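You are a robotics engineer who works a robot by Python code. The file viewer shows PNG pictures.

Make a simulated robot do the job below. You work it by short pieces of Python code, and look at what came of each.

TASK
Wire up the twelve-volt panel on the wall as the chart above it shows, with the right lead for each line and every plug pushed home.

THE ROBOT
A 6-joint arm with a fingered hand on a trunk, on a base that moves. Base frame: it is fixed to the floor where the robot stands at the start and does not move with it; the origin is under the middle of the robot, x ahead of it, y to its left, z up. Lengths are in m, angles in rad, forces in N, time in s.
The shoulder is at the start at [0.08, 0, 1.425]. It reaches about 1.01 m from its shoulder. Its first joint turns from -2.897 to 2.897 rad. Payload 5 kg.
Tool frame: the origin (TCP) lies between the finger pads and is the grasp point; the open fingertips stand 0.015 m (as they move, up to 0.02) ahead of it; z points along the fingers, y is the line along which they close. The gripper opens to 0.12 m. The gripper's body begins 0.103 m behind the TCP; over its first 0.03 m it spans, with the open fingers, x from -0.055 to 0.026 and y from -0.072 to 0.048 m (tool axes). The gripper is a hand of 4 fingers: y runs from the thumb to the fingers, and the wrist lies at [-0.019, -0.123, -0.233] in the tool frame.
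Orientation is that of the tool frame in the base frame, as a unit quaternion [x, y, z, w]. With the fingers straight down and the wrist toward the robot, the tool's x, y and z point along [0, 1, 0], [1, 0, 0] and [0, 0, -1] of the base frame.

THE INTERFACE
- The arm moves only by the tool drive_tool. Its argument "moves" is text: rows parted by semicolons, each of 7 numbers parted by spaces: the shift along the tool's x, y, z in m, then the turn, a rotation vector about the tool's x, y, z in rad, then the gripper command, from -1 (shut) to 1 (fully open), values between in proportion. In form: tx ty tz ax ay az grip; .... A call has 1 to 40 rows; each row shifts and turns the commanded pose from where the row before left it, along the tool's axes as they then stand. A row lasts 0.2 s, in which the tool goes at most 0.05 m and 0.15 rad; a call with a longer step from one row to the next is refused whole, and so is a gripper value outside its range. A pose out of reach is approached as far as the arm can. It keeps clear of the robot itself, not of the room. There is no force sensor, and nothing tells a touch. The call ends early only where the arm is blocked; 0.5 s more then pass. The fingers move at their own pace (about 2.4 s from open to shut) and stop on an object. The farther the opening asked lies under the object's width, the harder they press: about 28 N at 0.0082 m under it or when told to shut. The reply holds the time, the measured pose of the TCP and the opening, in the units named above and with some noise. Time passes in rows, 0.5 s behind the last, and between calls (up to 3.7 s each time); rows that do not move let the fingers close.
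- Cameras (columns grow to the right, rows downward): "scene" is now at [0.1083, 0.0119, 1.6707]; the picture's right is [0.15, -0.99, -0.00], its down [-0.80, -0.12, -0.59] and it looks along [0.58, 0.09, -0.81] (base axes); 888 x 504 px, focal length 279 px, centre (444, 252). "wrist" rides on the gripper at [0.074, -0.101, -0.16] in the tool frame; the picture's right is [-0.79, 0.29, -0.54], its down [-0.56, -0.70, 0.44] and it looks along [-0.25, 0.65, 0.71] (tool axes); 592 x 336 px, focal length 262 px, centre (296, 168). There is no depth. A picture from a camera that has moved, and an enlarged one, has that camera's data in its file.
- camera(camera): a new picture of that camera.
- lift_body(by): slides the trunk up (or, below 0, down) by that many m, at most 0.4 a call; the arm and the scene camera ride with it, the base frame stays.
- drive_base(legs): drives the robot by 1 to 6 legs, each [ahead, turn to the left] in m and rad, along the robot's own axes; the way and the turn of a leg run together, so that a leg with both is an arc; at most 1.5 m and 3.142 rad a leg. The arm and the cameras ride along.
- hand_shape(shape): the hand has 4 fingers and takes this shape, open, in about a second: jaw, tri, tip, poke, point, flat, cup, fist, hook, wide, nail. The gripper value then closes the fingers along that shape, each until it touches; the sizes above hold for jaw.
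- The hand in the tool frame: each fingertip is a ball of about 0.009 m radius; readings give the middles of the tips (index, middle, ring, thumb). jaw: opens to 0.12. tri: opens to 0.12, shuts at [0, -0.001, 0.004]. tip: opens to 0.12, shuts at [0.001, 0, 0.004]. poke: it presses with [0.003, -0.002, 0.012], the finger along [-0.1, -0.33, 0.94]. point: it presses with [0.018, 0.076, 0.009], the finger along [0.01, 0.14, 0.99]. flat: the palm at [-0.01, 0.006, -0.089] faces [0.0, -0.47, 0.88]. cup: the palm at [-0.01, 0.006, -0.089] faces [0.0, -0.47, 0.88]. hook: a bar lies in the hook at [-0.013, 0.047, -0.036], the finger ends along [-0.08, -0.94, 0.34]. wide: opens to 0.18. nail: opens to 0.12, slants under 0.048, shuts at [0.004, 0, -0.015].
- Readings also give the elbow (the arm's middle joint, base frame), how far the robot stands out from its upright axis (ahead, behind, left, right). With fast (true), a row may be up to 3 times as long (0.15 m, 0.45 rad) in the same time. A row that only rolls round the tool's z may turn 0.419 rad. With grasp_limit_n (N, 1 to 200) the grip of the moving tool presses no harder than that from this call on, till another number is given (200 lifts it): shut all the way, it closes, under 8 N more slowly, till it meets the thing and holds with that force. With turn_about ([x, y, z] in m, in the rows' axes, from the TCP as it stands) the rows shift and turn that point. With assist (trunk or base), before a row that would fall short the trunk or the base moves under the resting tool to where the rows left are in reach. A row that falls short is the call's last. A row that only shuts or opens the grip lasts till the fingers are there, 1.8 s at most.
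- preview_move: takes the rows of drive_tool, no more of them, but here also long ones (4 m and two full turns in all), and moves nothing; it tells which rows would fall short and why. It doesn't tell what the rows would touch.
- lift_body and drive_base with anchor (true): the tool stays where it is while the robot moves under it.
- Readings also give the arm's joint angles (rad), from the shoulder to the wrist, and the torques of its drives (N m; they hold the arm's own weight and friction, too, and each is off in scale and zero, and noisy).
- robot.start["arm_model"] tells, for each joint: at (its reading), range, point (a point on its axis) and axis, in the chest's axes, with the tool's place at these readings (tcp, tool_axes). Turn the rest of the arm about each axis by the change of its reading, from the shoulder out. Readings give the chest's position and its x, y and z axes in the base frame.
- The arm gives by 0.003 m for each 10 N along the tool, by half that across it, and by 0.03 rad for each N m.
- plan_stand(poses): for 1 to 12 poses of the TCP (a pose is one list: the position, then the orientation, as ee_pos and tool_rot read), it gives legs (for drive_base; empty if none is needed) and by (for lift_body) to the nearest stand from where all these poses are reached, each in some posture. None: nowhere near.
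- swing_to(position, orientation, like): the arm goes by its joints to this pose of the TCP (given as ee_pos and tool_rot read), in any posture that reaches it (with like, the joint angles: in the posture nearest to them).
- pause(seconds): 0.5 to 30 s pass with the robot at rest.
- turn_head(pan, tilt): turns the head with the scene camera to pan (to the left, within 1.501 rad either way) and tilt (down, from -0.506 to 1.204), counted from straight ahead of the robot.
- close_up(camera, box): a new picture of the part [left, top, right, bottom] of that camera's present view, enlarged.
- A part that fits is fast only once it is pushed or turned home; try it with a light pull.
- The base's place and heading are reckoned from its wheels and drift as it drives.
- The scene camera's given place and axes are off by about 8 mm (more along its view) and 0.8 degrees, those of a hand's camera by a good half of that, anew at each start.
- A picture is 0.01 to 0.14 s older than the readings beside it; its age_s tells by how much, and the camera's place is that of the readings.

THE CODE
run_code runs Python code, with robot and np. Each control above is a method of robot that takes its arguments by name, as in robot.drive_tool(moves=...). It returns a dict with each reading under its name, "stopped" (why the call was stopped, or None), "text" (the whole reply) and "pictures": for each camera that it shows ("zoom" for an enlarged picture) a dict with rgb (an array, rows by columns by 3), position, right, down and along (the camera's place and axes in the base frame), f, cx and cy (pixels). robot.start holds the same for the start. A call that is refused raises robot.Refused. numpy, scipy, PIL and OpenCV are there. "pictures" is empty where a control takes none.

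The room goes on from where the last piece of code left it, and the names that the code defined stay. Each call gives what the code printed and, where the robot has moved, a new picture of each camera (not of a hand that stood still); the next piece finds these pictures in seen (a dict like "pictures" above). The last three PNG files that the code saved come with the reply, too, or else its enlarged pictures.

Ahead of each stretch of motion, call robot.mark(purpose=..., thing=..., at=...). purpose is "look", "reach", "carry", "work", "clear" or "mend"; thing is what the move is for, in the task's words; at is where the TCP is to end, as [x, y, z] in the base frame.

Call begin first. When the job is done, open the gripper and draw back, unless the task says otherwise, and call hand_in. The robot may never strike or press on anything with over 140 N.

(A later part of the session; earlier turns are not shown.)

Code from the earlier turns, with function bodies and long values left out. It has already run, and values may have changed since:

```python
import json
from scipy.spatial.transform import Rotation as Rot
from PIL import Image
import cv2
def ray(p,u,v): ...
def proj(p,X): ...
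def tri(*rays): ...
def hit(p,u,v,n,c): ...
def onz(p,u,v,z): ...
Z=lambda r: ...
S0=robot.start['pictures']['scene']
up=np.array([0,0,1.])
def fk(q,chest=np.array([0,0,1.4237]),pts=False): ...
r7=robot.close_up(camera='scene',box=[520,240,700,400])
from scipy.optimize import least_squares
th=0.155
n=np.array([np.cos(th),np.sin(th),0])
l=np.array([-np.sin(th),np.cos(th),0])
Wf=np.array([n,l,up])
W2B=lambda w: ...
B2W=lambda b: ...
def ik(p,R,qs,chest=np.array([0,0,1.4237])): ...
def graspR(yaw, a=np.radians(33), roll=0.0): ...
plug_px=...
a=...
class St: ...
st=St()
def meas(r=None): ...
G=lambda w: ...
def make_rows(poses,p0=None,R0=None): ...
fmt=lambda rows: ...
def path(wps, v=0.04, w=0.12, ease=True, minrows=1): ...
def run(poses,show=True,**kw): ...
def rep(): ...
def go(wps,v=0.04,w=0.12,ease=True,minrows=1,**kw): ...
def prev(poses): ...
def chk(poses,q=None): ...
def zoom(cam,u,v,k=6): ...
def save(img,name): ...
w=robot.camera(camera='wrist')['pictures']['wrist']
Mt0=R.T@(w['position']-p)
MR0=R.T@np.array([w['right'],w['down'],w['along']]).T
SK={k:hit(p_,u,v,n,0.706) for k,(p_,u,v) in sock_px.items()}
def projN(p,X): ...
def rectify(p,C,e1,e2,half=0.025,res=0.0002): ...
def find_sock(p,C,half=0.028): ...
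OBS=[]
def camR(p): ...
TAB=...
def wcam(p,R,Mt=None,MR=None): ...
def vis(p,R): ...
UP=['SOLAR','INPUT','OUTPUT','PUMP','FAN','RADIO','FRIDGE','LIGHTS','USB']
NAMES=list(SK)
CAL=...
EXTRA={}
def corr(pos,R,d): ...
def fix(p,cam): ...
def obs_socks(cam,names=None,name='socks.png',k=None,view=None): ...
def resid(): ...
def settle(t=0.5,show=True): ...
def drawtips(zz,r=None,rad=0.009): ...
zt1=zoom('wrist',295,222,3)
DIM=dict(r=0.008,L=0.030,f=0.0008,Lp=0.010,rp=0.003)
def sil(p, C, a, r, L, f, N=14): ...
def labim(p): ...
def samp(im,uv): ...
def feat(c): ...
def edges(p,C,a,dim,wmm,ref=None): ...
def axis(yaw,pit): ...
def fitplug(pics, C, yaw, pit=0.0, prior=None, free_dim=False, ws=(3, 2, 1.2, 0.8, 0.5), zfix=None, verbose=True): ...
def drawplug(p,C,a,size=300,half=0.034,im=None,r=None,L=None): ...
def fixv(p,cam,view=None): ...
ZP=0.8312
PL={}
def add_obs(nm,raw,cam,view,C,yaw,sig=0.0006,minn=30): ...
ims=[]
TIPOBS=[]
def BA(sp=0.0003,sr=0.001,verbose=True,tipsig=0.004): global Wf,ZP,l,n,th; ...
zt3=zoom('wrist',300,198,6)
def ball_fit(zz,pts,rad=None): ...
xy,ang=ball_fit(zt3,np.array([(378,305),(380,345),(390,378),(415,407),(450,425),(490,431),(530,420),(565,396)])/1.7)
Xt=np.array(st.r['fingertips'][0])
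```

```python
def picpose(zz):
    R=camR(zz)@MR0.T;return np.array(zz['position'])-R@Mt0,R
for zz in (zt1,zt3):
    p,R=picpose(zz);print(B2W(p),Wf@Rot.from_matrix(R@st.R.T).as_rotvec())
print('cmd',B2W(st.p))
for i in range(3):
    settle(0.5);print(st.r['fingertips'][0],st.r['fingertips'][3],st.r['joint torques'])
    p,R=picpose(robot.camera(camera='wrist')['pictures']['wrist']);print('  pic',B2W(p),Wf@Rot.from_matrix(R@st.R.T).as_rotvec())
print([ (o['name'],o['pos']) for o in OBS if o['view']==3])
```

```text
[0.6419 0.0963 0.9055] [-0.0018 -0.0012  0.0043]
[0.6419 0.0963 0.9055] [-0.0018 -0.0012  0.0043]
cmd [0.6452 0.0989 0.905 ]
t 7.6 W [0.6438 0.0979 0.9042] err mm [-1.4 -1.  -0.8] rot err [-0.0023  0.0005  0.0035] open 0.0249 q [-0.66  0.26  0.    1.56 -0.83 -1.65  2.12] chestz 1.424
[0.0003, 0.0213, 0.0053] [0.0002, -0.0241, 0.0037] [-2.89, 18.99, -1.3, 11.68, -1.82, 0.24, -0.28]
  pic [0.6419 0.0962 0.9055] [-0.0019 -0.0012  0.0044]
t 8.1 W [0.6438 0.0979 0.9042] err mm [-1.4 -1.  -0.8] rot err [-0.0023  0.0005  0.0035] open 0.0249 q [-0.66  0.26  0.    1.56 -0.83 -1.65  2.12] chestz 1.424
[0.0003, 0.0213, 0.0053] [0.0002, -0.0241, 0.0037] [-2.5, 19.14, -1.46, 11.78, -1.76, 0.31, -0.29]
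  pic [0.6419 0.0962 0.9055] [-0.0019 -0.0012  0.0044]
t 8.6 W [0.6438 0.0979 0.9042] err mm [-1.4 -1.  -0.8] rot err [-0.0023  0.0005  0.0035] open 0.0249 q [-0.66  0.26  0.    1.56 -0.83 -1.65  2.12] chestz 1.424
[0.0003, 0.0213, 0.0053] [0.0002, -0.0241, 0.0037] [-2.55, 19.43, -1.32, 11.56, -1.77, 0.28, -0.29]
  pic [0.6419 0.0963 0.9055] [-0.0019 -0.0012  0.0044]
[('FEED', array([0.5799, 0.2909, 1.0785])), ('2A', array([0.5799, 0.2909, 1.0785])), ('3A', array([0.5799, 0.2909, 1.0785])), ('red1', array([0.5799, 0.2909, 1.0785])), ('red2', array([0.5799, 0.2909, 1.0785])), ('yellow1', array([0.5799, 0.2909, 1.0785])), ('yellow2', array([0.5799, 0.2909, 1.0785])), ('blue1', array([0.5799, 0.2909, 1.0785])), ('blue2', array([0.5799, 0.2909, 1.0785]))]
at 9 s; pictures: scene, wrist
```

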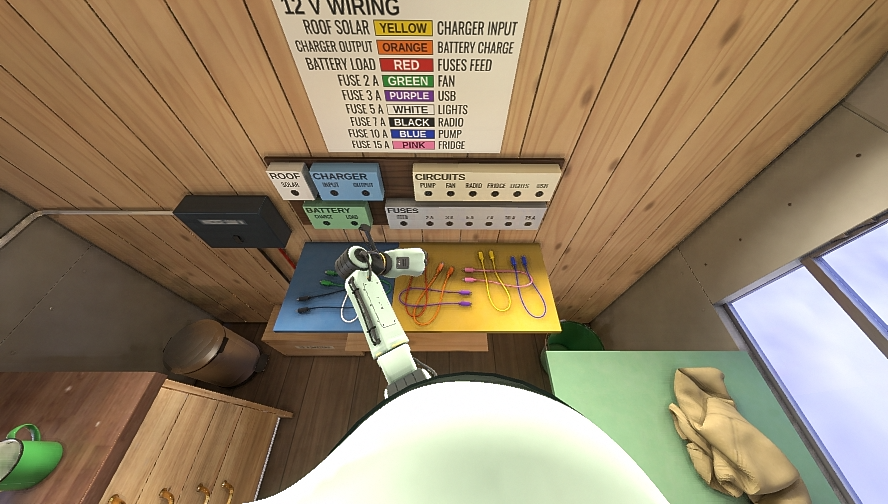

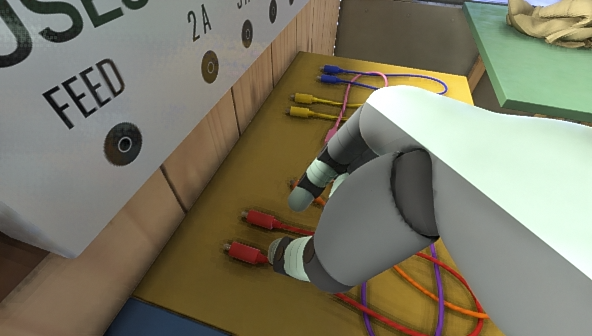

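```python
PIN=np.array([0.0003,-0.0014,0.0045])   # middle between the two fingertips, tool frame
LOG=[]
def wpose():
    zz=robot.camera(camera='wrist')['pictures']['wrist'];LOG.append((st.r,st.p.copy(),st.R.copy(),picpose(zz)));return picpose(zz)
def grasp_pose(C,yaw,a=np.radians(33),back=0.003,dz=0.0018,roll=0.):
    R=graspR(yaw,a,roll);return C-axis(yaw,0)*back+up*dz-R@PIN,R
def wzoom(C,half=0.034):
    full=fix(robot.camera(camera='wrist')['pictures']['wrist'],'wrist');uv=proj(full,C);dz=(C-full['position'])@full['along']
    return zoom('wrist',*uv,float(np.clip(336/(2*half*261.6/dz),1.5,6)))
def see_plug(C,yaw,name='fit.png',ws=(4,3,2,1.2,0.8,0.5)):
    raw=wzoom(C);p=fix(raw,'wrist');x=fitplug([p],C,yaw,zfix=ZP,ws=ws)
    if name: save(drawplug(p,x[:3],axis(x[3],0),600),name)
    return x,raw
x,raw=see_plug(EXTRA['red1'],0.,None)
pg,Rg=grasp_pose(x[:3],x[3]);print(B2W(pg))
go([(pg+up*0.018-n*0.006,Rg,G(0.026))],v=0.03)
settle(0.6);print(B2W(wpose()[0]))
x,raw=see_plug(x[:3],x[3])
x2=fitplug([fix(raw,'wrist')],x[:3],x[3],ws=(1,0.5),prior=lambda C,a:[a[2]/0.01])
```

```text
W [0.6905 0.1024 0.8314] yaw -1.4 pit -0.0 r,L [ 7.15 28.  ] n [48] med px 0.30 sd deg [0.2 0.1]
[0.6848 0.1012 0.8368]
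t 9.7 W [0.678  0.1    0.8569] err mm [-0.8 -1.2  2.1] rot err [-0.0041  0.0032  0.0045] open 0.0249 q [-0.64  0.35  0.    1.29 -0.83 -1.53  2.26] chestz 1.424
t 10.3 W [0.6779 0.0998 0.8566] err mm [-0.9 -1.3  1.8] rot err [-0.0017  0.0011  0.0031] open 0.0249 q [-0.64  0.35  0.    1.29 -0.83 -1.53  2.26] chestz 1.424
[0.6765 0.1007 0.8575]
W [0.6912 0.1032 0.8314] yaw -1.2 pit 0.0 r,L [ 7.15 28.  ] n [33] med px 0.24 sd deg [0.2 0.1]
W [0.6915 0.1027 0.8305] yaw -0.8 pit 0.7 r,L [ 7.15 28.  ] n [33] med px 0.28 sd deg [0.3 0.5]
at 10 s; pictures: scene, wrist, fit.png
```

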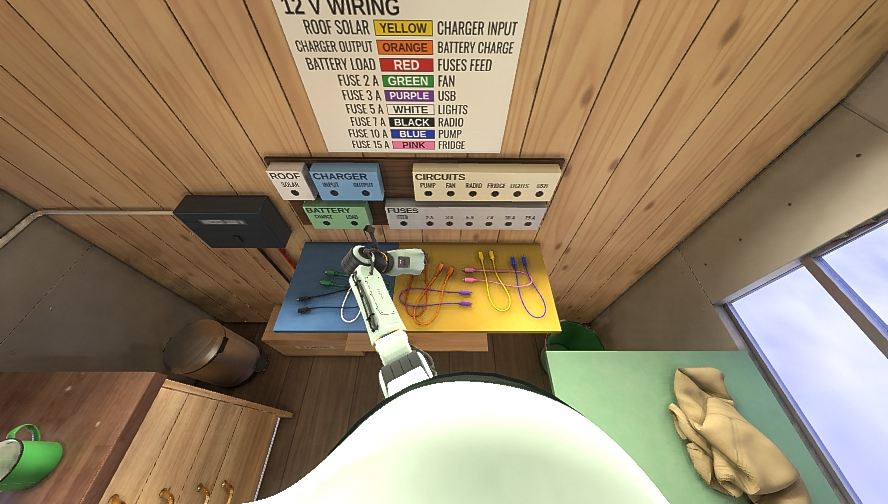

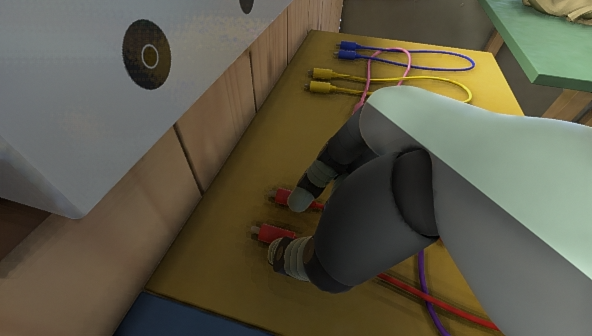

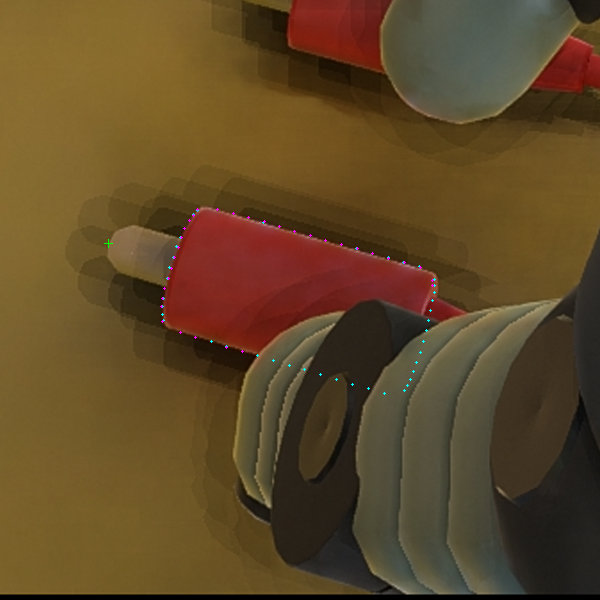

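```python
def offs():
    p,R=wpose();return p-st.p,R@st.R.T
def plug_in_tool(raw,x):
    p,R=picpose(raw);return R.T@(x[:3]-p),R.T@axis(x[3],x[4])
def rel_report(raw,x):
    p,R=picpose(raw);a=axis(x[3],0);lf=np.cross(up,a)
    for i in (0,3):
        d=p+R@np.array(st.r['fingertips'][i])-x[:3];print('tip',i,'fwd/left/up mm',(np.array([d@a,d@lf,d@up])*1000).round(1))
pg,Rg=grasp_pose(x[:3],x[3]);dp,dR=offs();print(B2W(dp))
go([(pg-dp,Rg,G(0.026))],v=0.012,minrows=2)
settle(0.5);print(B2W(wpose()[0]),st.r['joint torques'])
x,raw=see_plug(x[:3],x[3]);rel_report(raw,x)
```

```text
[-0.0023 -0.0004  0.0027]
t 11.3 W [0.6862 0.1021 0.8372] err mm [-1.6 -0.3  3. ] rot err [-0.0031  0.0012 -0.0029] open 0.0251 q [-0.63  0.38  0.    1.19 -0.83 -1.47  2.31] chestz 1.4247
t 11.8 W [0.6873 0.103  0.8352] err mm [-0.5  0.6  1. ] rot err [ 0.0019 -0.0012  0.0006] open 0.0281 q [-0.63  0.38  0.    1.19 -0.83 -1.47  2.31] chestz 1.4246
[0.6848 0.101  0.8354] [-1.76, 20.58, -1.31, 10.35, -1.46, -0.28, -0.42]
W [0.6907 0.1022 0.8314] yaw -1.6 pit -0.0 r,L [ 7.15 28.  ] n [45] med px 0.27 sd deg [0.2 0.1]
tip 0 fwd/left/up mm [ -2.5 -22.6  -0.3]
tip 3 fwd/left/up mm [-4.  22.2  2.5]
at 12 s; pictures: scene, wrist, fit.png
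```

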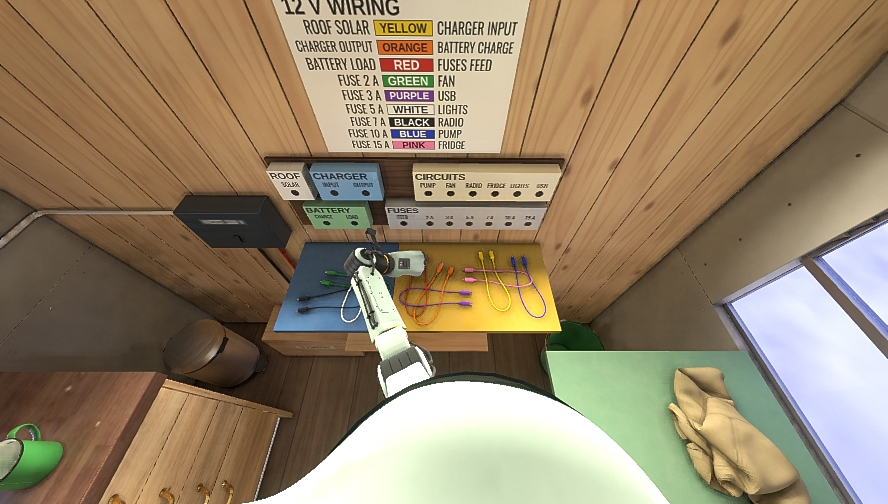

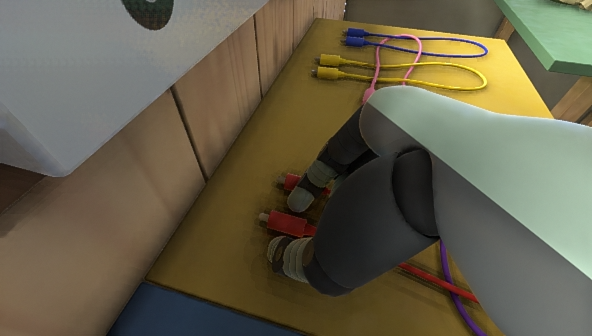

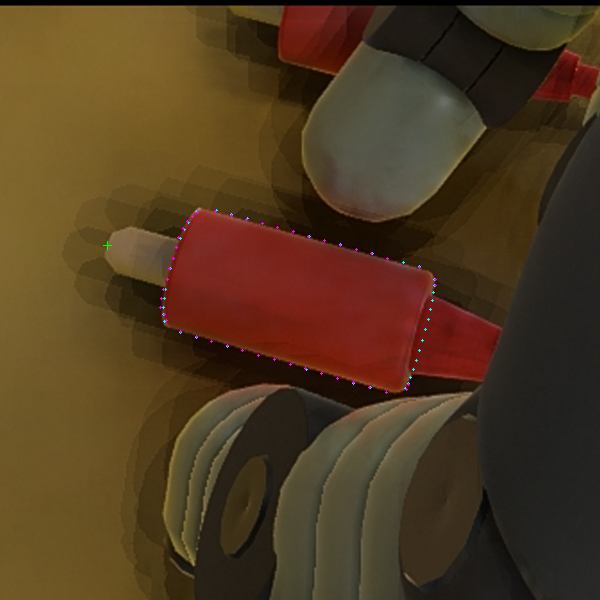

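```python
print(st.r['fingertips'])
x2=fitplug([fix(raw,'wrist')],x[:3],x[3],ws=(1,0.5),prior=lambda C,a:[a[2]/0.01])
print(plug_in_tool(raw,x),plug_in_tool(raw,x2))
run([(st.p,st.R,-1.0)])
print(st.r['fingertips'],st.r['joint torques'])
x,raw=see_plug(x[:3],x[3]);rel_report(raw,x);print(plug_in_tool(raw,x))
```

```text
[[0.0003, 0.0213, 0.0053], [-0.0114, -0.0039, -0.0563], [-0.0327, -0.0083, -0.0652], [0.0008, -0.0235, 0.0024]]
W [0.6907 0.1021 0.8312] yaw -1.9 pit -0.7 r,L [ 7.15 28.  ] n [45] med px 0.22 sd deg [0.3 0.5]
(array([ 0.0027, -0.0013,  0.0065]), array([0.8369, 0.0071, 0.5473])) (array([ 0.0026, -0.0012,  0.0067]), array([0.8302, 0.0136, 0.5573]))
t 13.3 W [0.6878 0.1029 0.8353] err mm [-0.   0.5  1.1] rot err [-0.     -0.001   0.0001] open 0.0087 q [-0.63  0.38  0.    1.19 -0.83 -1.47  2.31] chestz 1.4243
[[0.0017, 0.0099, 0.0038], [-0.0122, -0.0036, -0.0584], [-0.0332, -0.0077, -0.0685], [0.0015, -0.0127, 0.0032]] [-2.2, 19.34, -1.14, 9.85, -1.35, -0.38, -0.37]
W [0.6911 0.1052 0.8314] yaw 0.4 pit -0.0 r,L [ 7.15 28.  ] n [10] med px 0.13 sd deg [0.3 0.1]
tip 0 fwd/left/up mm [ -2.6 -14.1   1.8]
tip 3 fwd/left/up mm [-2.5  8.5  2.2]
(array([ 0.0026, -0.0042,  0.0066]), array([ 0.8362, -0.0281,  0.5477]))
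at 13 s; pictures: scene, wrist, fit.png
```

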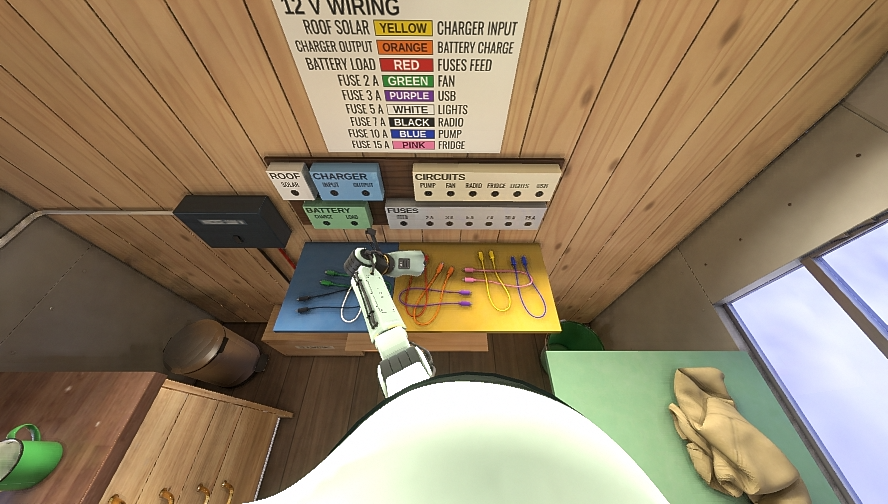

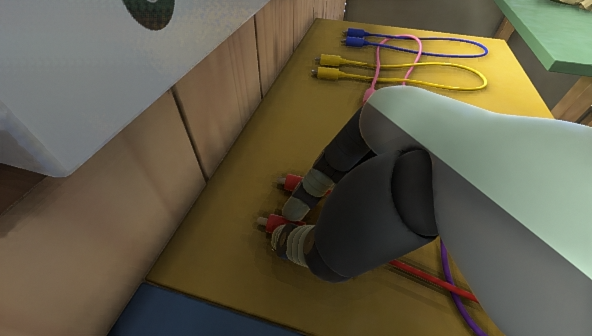

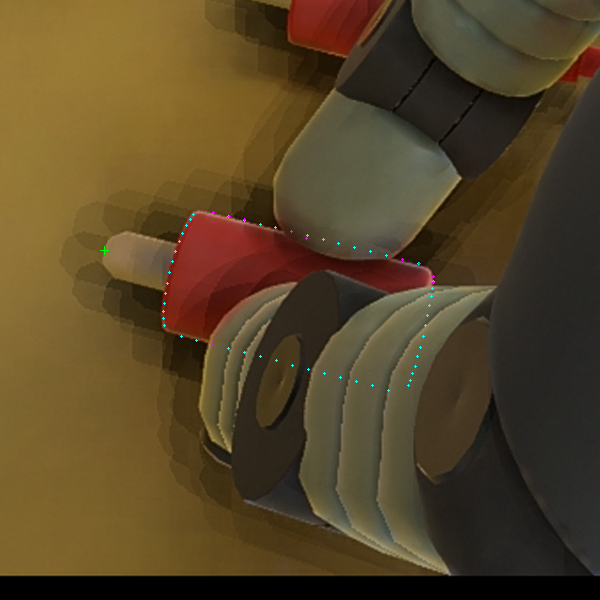

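```python
HC,Ha=np.array([0.0026,-0.003,0.0066]),np.array([0.8362,-0.01,0.548])
def ins_pose(name,gap,HC,Ha,Rn=None):
    # tool pose with the plug's axis on the socket's axis, pin tip 'gap' before the face
    Rn=graspR(0) if Rn is None else Rn;a=Rn@Ha/np.linalg.norm(Ha);v=np.cross(a,n);R=Rot.from_rotvec(v/max(1e-9,np.linalg.norm(v))*np.arccos(np.clip(a@n,-1,1))).as_matrix()@Rn
    return SK[name]-n*(gap+DIM['Lp']+DIM['L']/2)-R@HC,R
pi_,Ri=ins_pose('LOAD',0.022,HC,Ha);print(B2W(pi_))
robot.mark(purpose='carry',thing='red lead to BATTERY LOAD',at=ins_pose('LOAD',-0.0095,HC,Ha)[0].round(3).tolist())
go([(st.p+up*0.035-n*0.012,st.R,-1),(W2B([0.645,0.20,0.95]),Ri,-1),(pi_,Ri,-1)],v=0.03)
settle(0.6);print(B2W(wpose()[0]),st.r['fingertips'])
p,R=wpose();raw=wzoom(p+R@(HC+Ha*0.02),0.04);save(cv2.resize(raw['rgb'],None,fx=1.7,fy=1.7,interpolation=cv2.INTER_CUBIC),'held.png')
```

```text
[0.6709 0.2851 0.9937]
t 16.0 W [0.6687 0.2824 0.9932] err mm [-2.2 -2.7 -0.5] rot err [-0.0009  0.0027 -0.0003] open 0.0003 q [-0.91  0.65  0.    1.19 -0.87 -1.86  2.28] chestz 1.4243
t 16.6 W [0.6687 0.2826 0.9933] err mm [-2.2 -2.5 -0.4] rot err [-0.0009  0.0027 -0.0003] open 0.0003 q [-0.91  0.65  0.    1.2  -0.87 -1.85  2.28] chestz 1.4243
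[0.6656 0.2824 0.9933] [[0.0032, 0.0057, 0.005], [-0.0107, -0.0024, -0.0693], [-0.0333, -0.0054, -0.0783], [-0.0025, -0.005, 0.0022]]
at 17 s; pictures: scene, wrist, held.png
```

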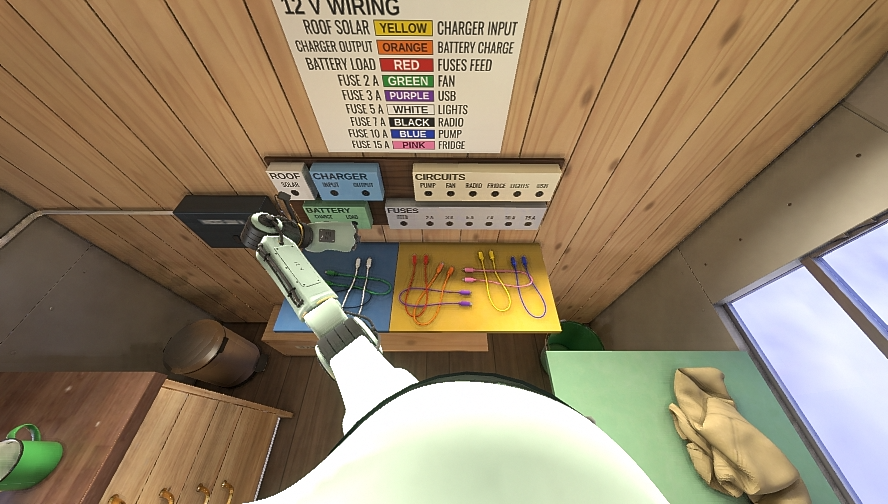

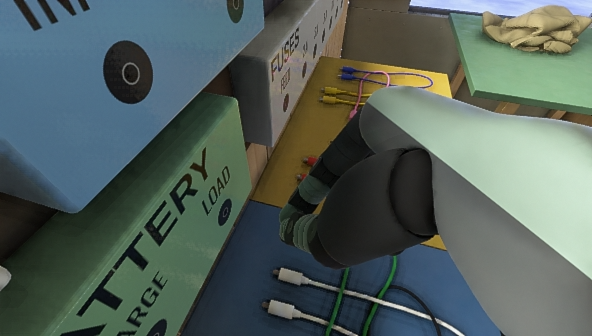

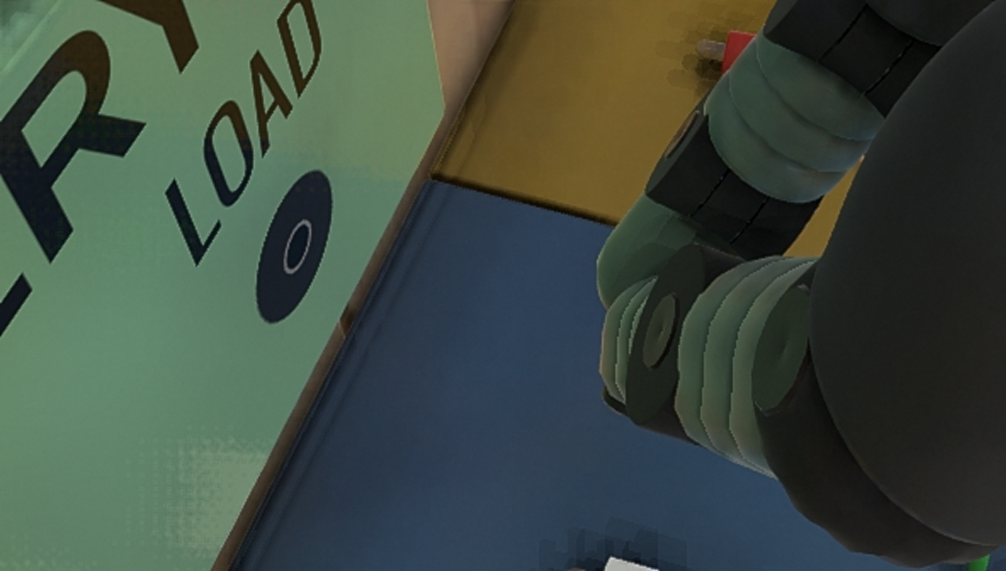

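```python
v4=obs_socks('wrist')
S_=fix(robot.camera(camera='scene')['pictures']['scene'],'scene');p,R=meas()
uv=proj(S_,p);zs=zoom('scene',*uv,6)
def drawtips_scene(zz,p,R,tips,k=2.5):
    q=fix(zz,'scene');c2=proj(q,p);M=np.array([[k,0,400-k*(c2[0]-0.5)-0.5],[0,k,400-k*(c2[1]-0.5)-0.5]]);im=cv2.warpAffine(zz['rgb'],M,(800,800),flags=cv2.INTER_CUBIC)
    for i in (0,3):
        X=p+R@np.array(tips[i]);d=X-q['position'];d/=np.linalg.norm(d);e1=np.cross(d,q['down']);e1/=np.linalg.norm(e1);e2=np.cross(d,e1)
        for a_ in np.linspace(0,2*np.pi,24):
            u=(proj(q,X+0.0087*(np.cos(a_)*e1+np.sin(a_)*e2))-c2)*k+399.5;cv2.circle(im,tuple(np.round(u).astype(int).tolist()),1,(255,0,255),-1)
    return im
save(drawtips_scene(zs,p,R,st.r['fingertips']),'s1.png')
im=Image.open('010_zoom.png');print(im.info)
z10=dict(position=S0['position'],right=S0['right'],down=S0['down'],along=S0['along'],rgb=np.array(im.convert('RGB')))
```

```text
INPUT [ 0.  -0.3 -0.5] [21.9 22. ] 0.005
LOAD [-0.  -0.5 -1. ] [21.9 22. ] 0.006
FEED [ 0.  -1.5 -1.1] [21.9 22.2] 0.007
2A [ 0.  -2.2 -1.3] [21.8 22.1] 0.011
3A [-0.  -3.  -1.3] [21.8 22.1] 0.01
5A [-0.  -3.5 -1.4] [21.8 22.2] 0.011
Traceback (most recent call last):
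  File "code25", line 13, in <module>
    im=Image.open('010_zoom.png');print(im.info)
FileNotFoundError: [Errno 2] No such file or directory: '010_zoom.png'
at 17 s; pictures: socks.png, s1.png
```

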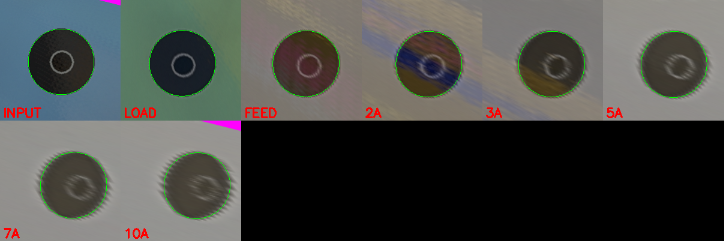

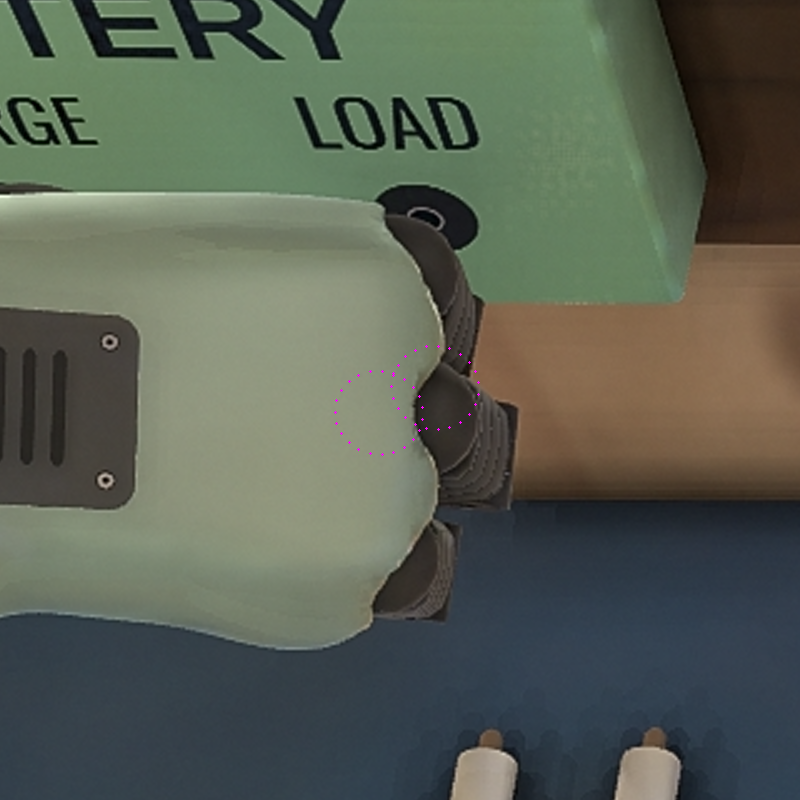

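```python
import os,glob
print(os.getcwd());fs=sorted(glob.glob('**/*.png',recursive=True));print(len(fs),fs[:30])
print(type(a),type(r7))
```

```text
/workdir/runs/start0
147 ['fit.png', 'held.png', 'pics/000_scene.png', 'pics/000_wrist.png', 'pics/001_scene.png', 'pics/001_wrist.png', 'pics/002_zoom.png', 'pics/003_zoom.png', 'pics/004_zoom.png', 'pics/005_zoom.png', 'pics/006_zoom.png', 'pics/007_zoom.png', 'pics/008_zoom.png', 'pics/010_zoom.png', 'pics/011_wrist.png', 'pics/012_scene.png', 'pics/012_wrist.png', 'pics/014_zoom.png', 'pics/015_scene.png', 'pics/015_wrist.png', 'pics/016_wrist.png', 'pics/017_scene.png', 'pics/018_zoom.png', 'pics/019_zoom.png', 'pics/020_zoom.png', 'pics/021_zoom.png', 'pics/022_zoom.png', 'pics/023_zoom.png', 'pics/024_zoom.png', 'pics/025_zoom.png']
<class 'tuple'> <class 'dict'>
at 17 s; pictures: none, as the robot has not moved
```

```python
im=Image.open('pics/010_zoom.png');print(im.info)
k10=888/((650-550)*888/504*85/100/1) if False else None
info=json.loads(list(im.info.values())[0]) if im.info else None
print(info)
```

```text
{}
None
at 17 s; pictures: none, as the robot has not moved
```

```python
z10=dict(Z(robot.close_up(camera='scene',box=[550,250,650,335])));z10['rgb']=np.array(im.convert('RGB'))
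for k in('position','right','down','along'):z10[k]=OBS[0]['pos'] if k=='position' else S0[k]
tips0=[[0.0006,0.064,0.0048],0,0,[0.0002,-0.0696,0.0022]];pS,RS=np.array([0.5195,-0.2922,0.9774]),Rot.from_quat([0.707,0.707,0,0]).as_matrix()
save(drawtips_scene(z10,pS,RS,tips0,2.3),'s1.png')
w11=dict(w);
def drawtips_w(zz,tips,k=8,which=0,size=500):
    pos,R=corr(Mt0,MR0,CAL['wrist']);q=dict(zz,position=pos,right=R[:,0],down=R[:,1],along=R[:,2]);X=np.array(tips[which]);c2=proj(q,X);h=size/2
    M=np.array([[k,0,h-k*(c2[0]-0.5)-0.5],[0,k,h-k*(c2[1]-0.5)-0.5]]);im=cv2.warpAffine(zz['rgb'],M,(size,size),flags=cv2.INTER_CUBIC)
    d=X-pos;d/=np.linalg.norm(d);e1=np.cross(d,q['down']);e1/=np.linalg.norm(e1);e2=np.cross(d,e1)
    for a_ in np.linspace(0,2*np.pi,24):
        u=(proj(q,X+0.0087*(np.cos(a_)*e1+np.sin(a_)*e2))-c2)*k+h-0.5;cv2.circle(im,tuple(np.round(u).astype(int).tolist()),1,(255,0,255),-1)
    return im
zt4=zoom('wrist',295,220,6)
save(np.hstack([drawtips_w(w11,tips0,12),drawtips_w(zt4,st.r['fingertips'],2)]),'s2.png')
```

```text
at 17 s; pictures: s1.png, s2.png
```

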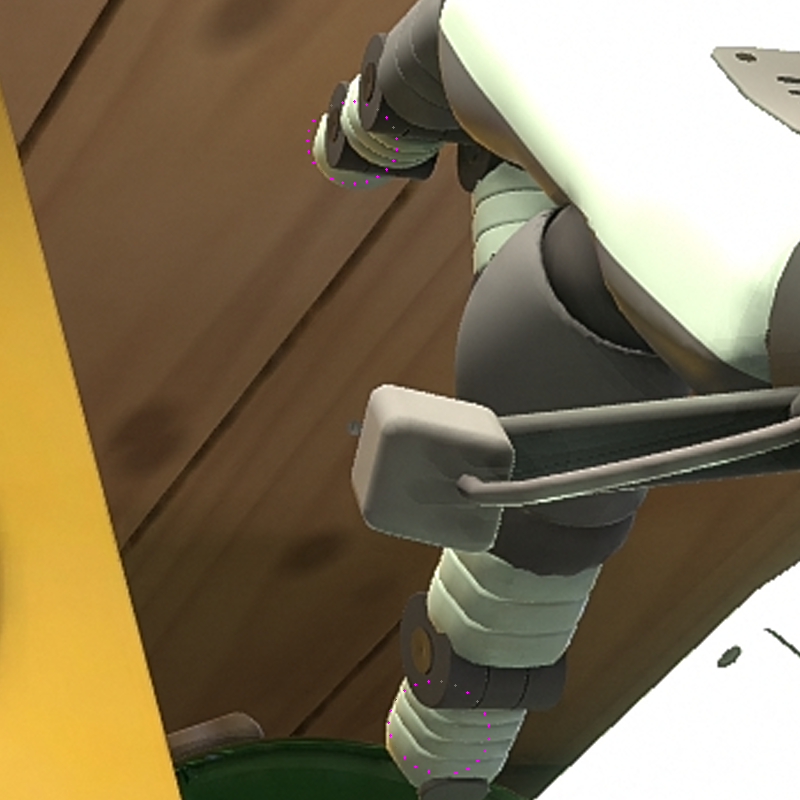

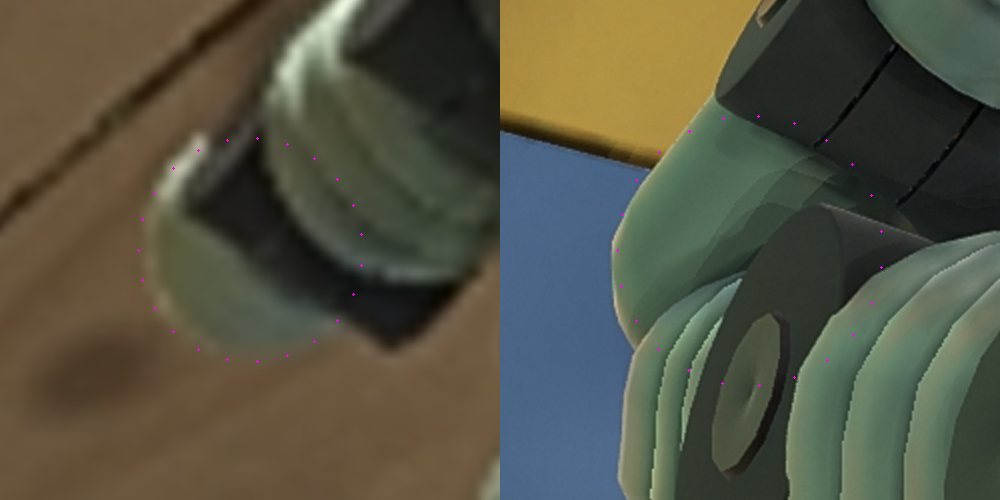

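```python
OBS[:]=[o for o in OBS if not(o['view']==v4 and o['name'] in('2A','3A','5A'))]
BA(sp=0.0006,sr=0.0012,tipsig=0.003)
def scene_plug(C,yaw,ws=(5,4,3,2,1.2,0.8,0.5),verbose=True):
    S_=fix(robot.camera(camera='scene')['pictures']['scene'],'scene');p=fix(zoom('scene',*proj(S_,C),6),'scene')
    x=fitplug([p],C,yaw,zfix=ZP,ws=ws,verbose=verbose);return x,drawplug(p,x[:3],axis(x[3],0),300)
print(B2W(EXTRA['red1']));xr,im1=scene_plug(EXTRA['red1'],0)
print(B2W(EXTRA['red2']));xr2,im2=scene_plug(EXTRA['red2'],0)
za=zoom('wrist',252,202,6);zb=zoom('scene',398,262,6)
save(np.hstack([im1,im2]),'fit.png');save(za['rgb'],'a.png');save(zb['rgb'],'b.png')
```

```text
rms 0.32 max 1.8 ZP 0.8317 0.0023
wrist [ 0.0039 -0.0015 -0.0012 -0.0038 -0.0038  0.0027] [0.0007 0.0008 0.0028 0.0009 0.0013 0.0017]
scene [-0.0076 -0.0068  0.0028 -0.0012  0.0056 -0.0046] [0.0021 0.0012 0.0031 0.0011 0.0013 0.0015]
panel [0.1541 0.722  0.9898 1.1196] [0.0019 0.0009 0.0024 0.0024]
lat [ 0.4257  0.3132  0.2233  0.3783  0.2883  0.1284  0.0434 -0.0205 -0.0845 -0.1485 -0.2124 -0.2764  0.0434 -0.0204 -0.0844 -0.1484 -0.2124 -0.2763] 0.0025189227810463403
1 [-0.26 -0.25  0.45 -0.42  0.56 -0.04]
2 [-0.52 -0.07 -0.61  1.16 -1.15  1.11]
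3 [ 0.54 -0.11  0.53 -0.58  0.3  -0.38]
10 [ 0.02  0.49 -0.25  0.28  0.12 -0.36]
11 [-0.14 -0.2  -0.13 -0.35 -0.42 -0.11]
[0.6898 0.1023 0.8316]
W [0.6886 0.1038 0.8317] yaw 3.6 pit -0.0 r,L [ 7.15 28.  ] n [48] med px 0.65 sd deg [0.5 0.1]
[0.6889 0.0621 0.8316]
W [0.6888 0.0624 0.8317] yaw -0.8 pit -0.0 r,L [ 7.15 28.  ] n [47] med px 0.39 sd deg [0.5 0.1]
at 17 s; pictures: fit.png, a.png, b.png
```

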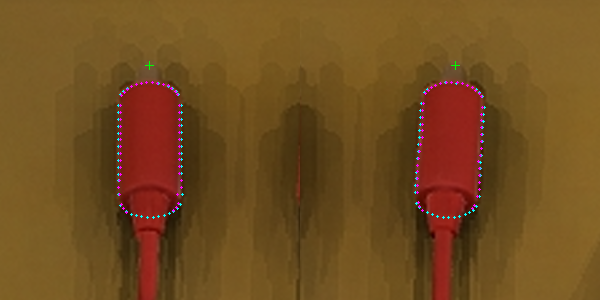

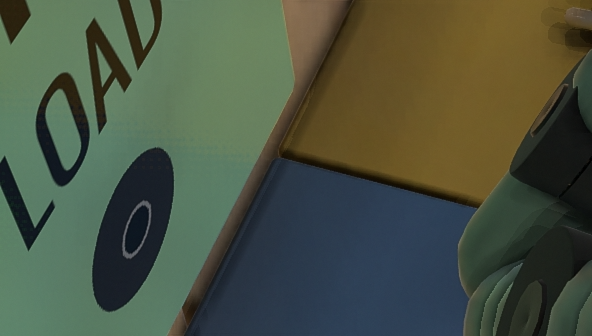

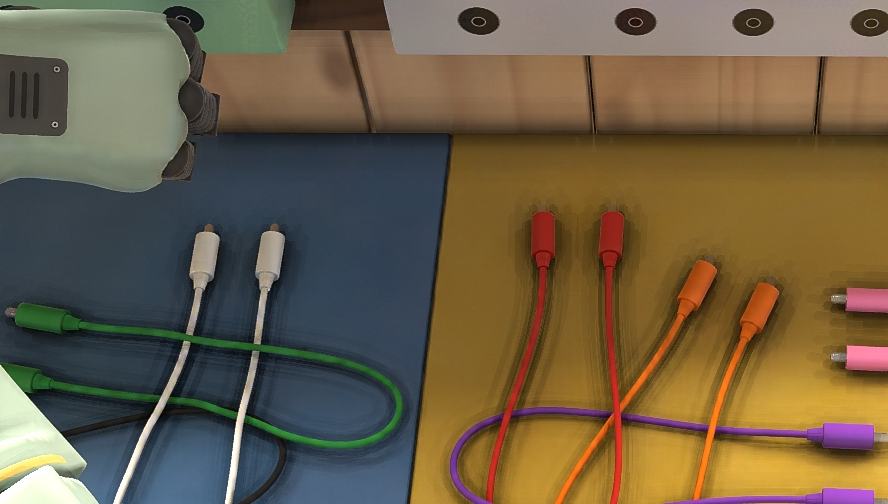

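```python
X,e=tri(ray(fixv(za,'wrist',v4),280,158),ray(fix(zb,'scene'),451,135));print(B2W(X),e)
X,e=tri(ray(fixv(za,'wrist',v4),282,157),ray(fix(zb,'scene'),451,137));print(B2W(X),e)
fs=sorted(glob.glob('pics/*zoom.png'));print([f for f in fs if 95<int(f[5:8])<135])
```

```text
[0.7723 0.1687 0.8239] [0.0002, 0.0002]
[0.7715 0.1684 0.8236] [0.0004, 0.0004]
['pics/096_zoom.png', 'pics/097_zoom.png', 'pics/098_zoom.png', 'pics/099_zoom.png', 'pics/108_zoom.png', 'pics/113_zoom.png', 'pics/120_zoom.png', 'pics/124_zoom.png', 'pics/131_zoom.png', 'pics/134_zoom.png']
at 17 s; pictures: none, as the robot has not moved
```

View /workdir/runs/start0/pics/124_zoom.png

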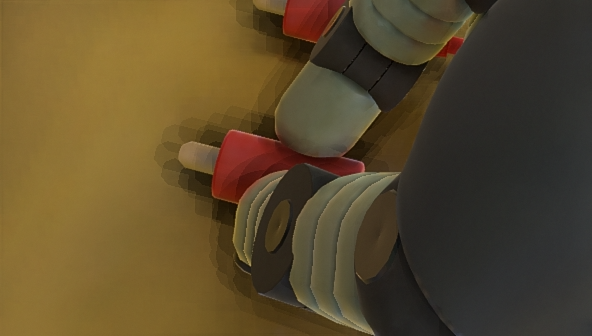

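View /workdir/runs/start0/pics/120_zoom.png

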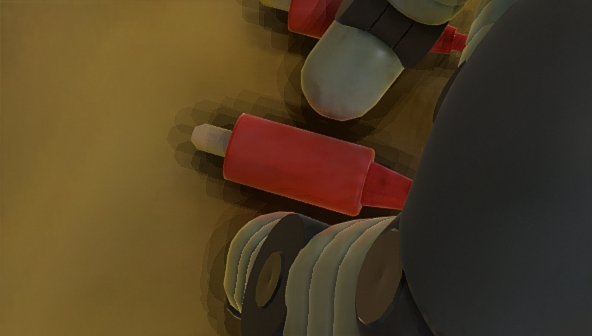

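```python
robot.mark(purpose='mend',thing='red lead, first plug (slipped)',at=xr[:3].round(3).tolist())
st.r=robot.hand_shape(shape='nail');st.g=1.0;print(st.r['fingertips'],st.r['opening'])
pg,Rg=grasp_pose(xr[:3],xr[3])
go([(W2B([0.65,0.19,0.94]),Rg,G(0.04)),(pg+up*0.035-n*0.01,Rg,G(0.026))],v=0.035)
settle(0.6);print(st.r['fingertips'],B2W(wpose()[0]))
zt5=zoom('wrist',290,222,4);save(cv2.resize(zt5['rgb'],None,fx=1.7,fy=1.7,interpolation=cv2.INTER_CUBIC),'tips.png')
```

```text
[[-0.0004, 0.063, 0.0051], [-0.0115, -0.0062, -0.0583], [-0.0329, -0.0075, -0.0671], [-0.0002, -0.063, 0.0041]] 0.1122
t 19.6 W [0.6711 0.1035 0.8727] err mm [-1.8  1.5  0.6] rot err [ 0.005   0.0047 -0.0011] open 0.0305 q [-0.63  0.29  0.    1.43 -0.81 -1.52  2.14] chestz 1.4243
t 20.2 W [0.671  0.1038 0.873 ] err mm [-2.   1.8  0.9] rot err [0.0024 0.0029 0.0002] open 0.026 q [-0.63  0.29  0.    1.43 -0.81 -1.52  2.14] chestz 1.4243
[[0.0046, 0.0212, -0.0155], [-0.012, -0.0031, -0.0557], [-0.0336, -0.0081, -0.0662], [0.0022, -0.0225, -0.0163]] [0.6683 0.1018 0.8723]
at 20 s; pictures: scene, wrist, tips.png
```

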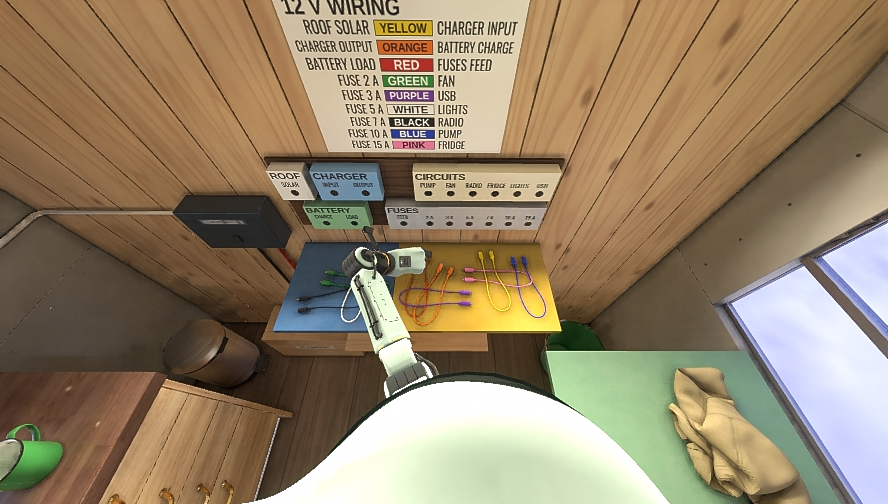

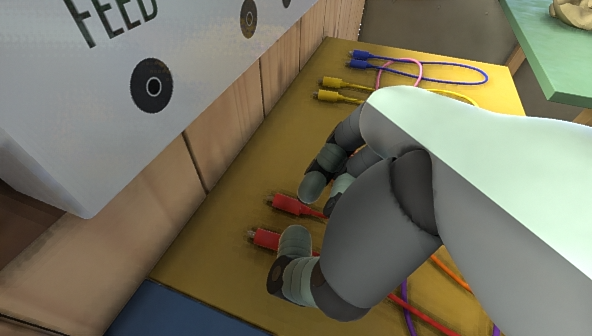

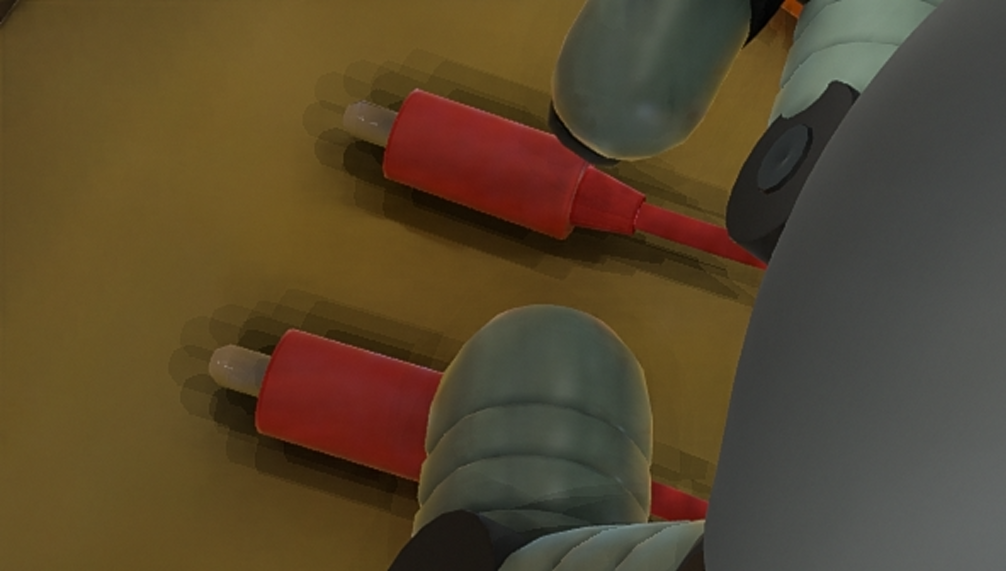

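```python
def toolcam(zz):
    pos,R=corr(Mt0,MR0,CAL['wrist']);return dict(zz,position=pos,right=R[:,0],down=R[:,1],along=R[:,2])
q=toolcam(zt5)
print('middle joint pin',hit(q,785/1.7,155/1.7,[1,0,0],-0.002),'housing end',hit(q,735/1.7,235/1.7,[1,0,0],-0.002))
zt6=zoom('wrist',325,175,4);save(cv2.resize(zt6['rgb'],None,fx=1.7,fy=1.7,interpolation=cv2.INTER_CUBIC),'tips2.png')
zt7=zoom('wrist',300,265,3);save(cv2.resize(zt7['rgb'],None,fx=1.7,fy=1.7,interpolation=cv2.INTER_CUBIC),'tips3.png')
save(np.hstack([drawtips_w(zt5,st.r['fingertips'],2.5,0),drawtips_w(zt5,st.r['fingertips'],2.5,3)]),'s2.png')
x,raw=see_plug(xr[:3],xr[3],None)
```

```text
middle joint pin [-0.002   0.0017 -0.0408] housing end [-0.002  -0.0058 -0.0356]
W [0.6893 0.1045 0.8317] yaw 3.3 pit 0.0 r,L [ 7.15 28.  ] n [36] med px 0.15 sd deg [0.2 0.1]
at 20 s; pictures: tips2.png, tips3.png, s2.png
```

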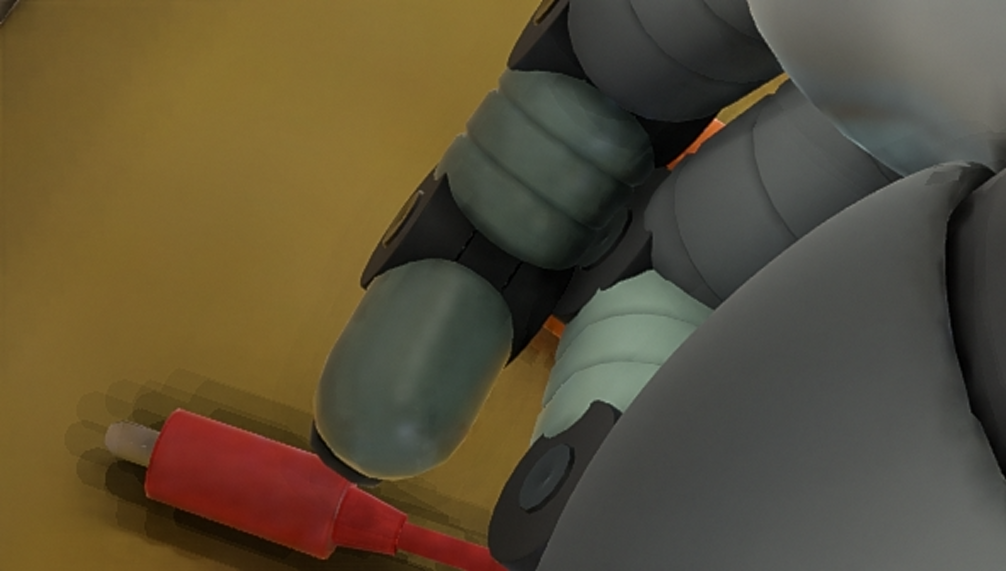

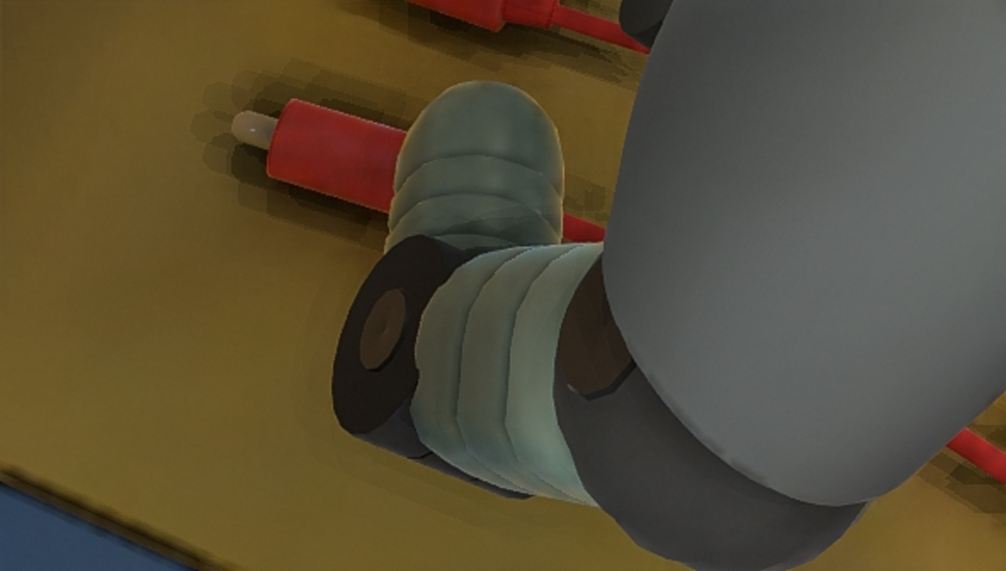

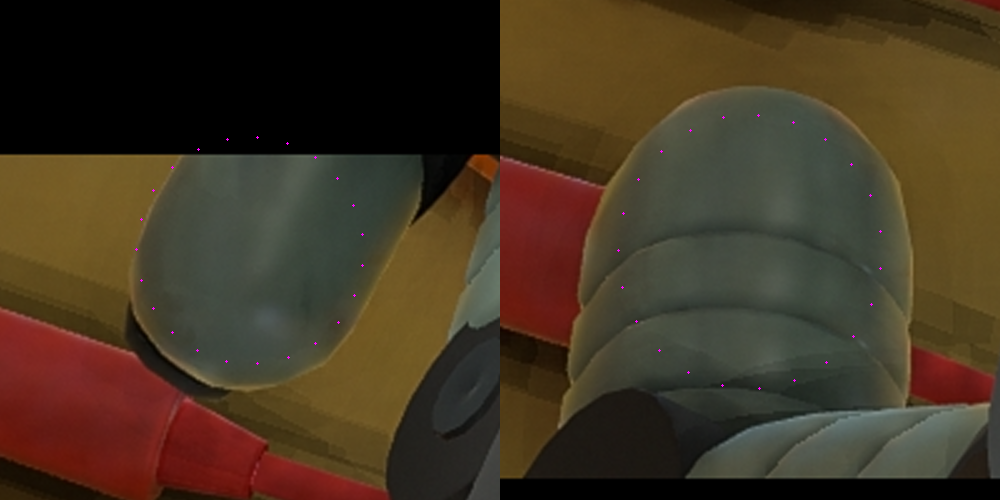

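```python
PIN=np.array([0.0036,-0.0010,-0.0160]);A0=np.radians(30)
def graspR(yaw,a=None,roll=0.):
    a=A0 if a is None else a
    f=np.cos(yaw)*n+np.sin(yaw)*l
    x=f*np.cos(a)+up*np.sin(a);z=f*np.sin(a)-up*np.cos(a);y=np.cross(z,x)
    return Rot.from_rotvec(f*roll).as_matrix()@np.array([x,y,z]).T
def grasp_pose(C,yaw,a=None,back=0.003,dz=0.0,roll=0.):
    R=graspR(yaw,a,roll);return C-axis(yaw,0)*back+up*dz-R@PIN,R
pg,Rg=grasp_pose(x[:3],x[3],dz=-0.0005);dp,dR=offs();print(B2W(dp),B2W(pg),st.r['joint torques'])
dp=W2B([-0.0028,-0.0005,0.001])
go([(pg-dp+up*0.016,Rg,G(0.026)),(pg-dp,Rg,G(0.026))],v=0.015)
settle(0.5);print(B2W(wpose()[0]),st.r['joint torques'],st.r['fingertips'])
x,raw=see_plug(x[:3],x[3]);rel_report(raw,x)
```

```text
[-0.0047 -0.0003  0.0003] [0.6912 0.1036 0.8155] [-2.98, 20.6, -1.47, 11.87, -1.76, 0.27, -0.29]
t 21.6 W [0.6936 0.1043 0.8234] err mm [-0.4  0.2  8.9] rot err [-0.0157 -0.009   0.0007] open 0.0279 q [-0.61  0.39  0.    1.13 -0.82 -1.41  2.24] chestz 1.4242
t 22.1 W [0.6943 0.105  0.8236] err mm [0.3 0.9 9.1] rot err [-0.0214 -0.0087 -0.0009] open 0.0261 q [-0.62  0.4   0.    1.13 -0.82 -1.41  2.24] chestz 1.4244
[0.6918 0.1044 0.8238] [-1.39, 12.07, -1.05, 5.48, 1.1, -1.14, -0.46] [[0.0038, 0.0208, -0.015], [-0.0108, -0.0044, -0.0552], [-0.033, -0.0083, -0.0649], [0.0022, -0.0225, -0.0163]]
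W [0.6891 0.1044 0.8316] yaw 3.1 pit 0.0 r,L [ 7.15 28.  ] n [46] med px 0.21 sd deg [0.2 0.1]
tip 0 fwd/left/up mm [ -1.6 -20.7   7.4]
tip 3 fwd/left/up mm [-3.7 22.6  6.8]
at 22 s; pictures: scene, wrist, fit.png
```

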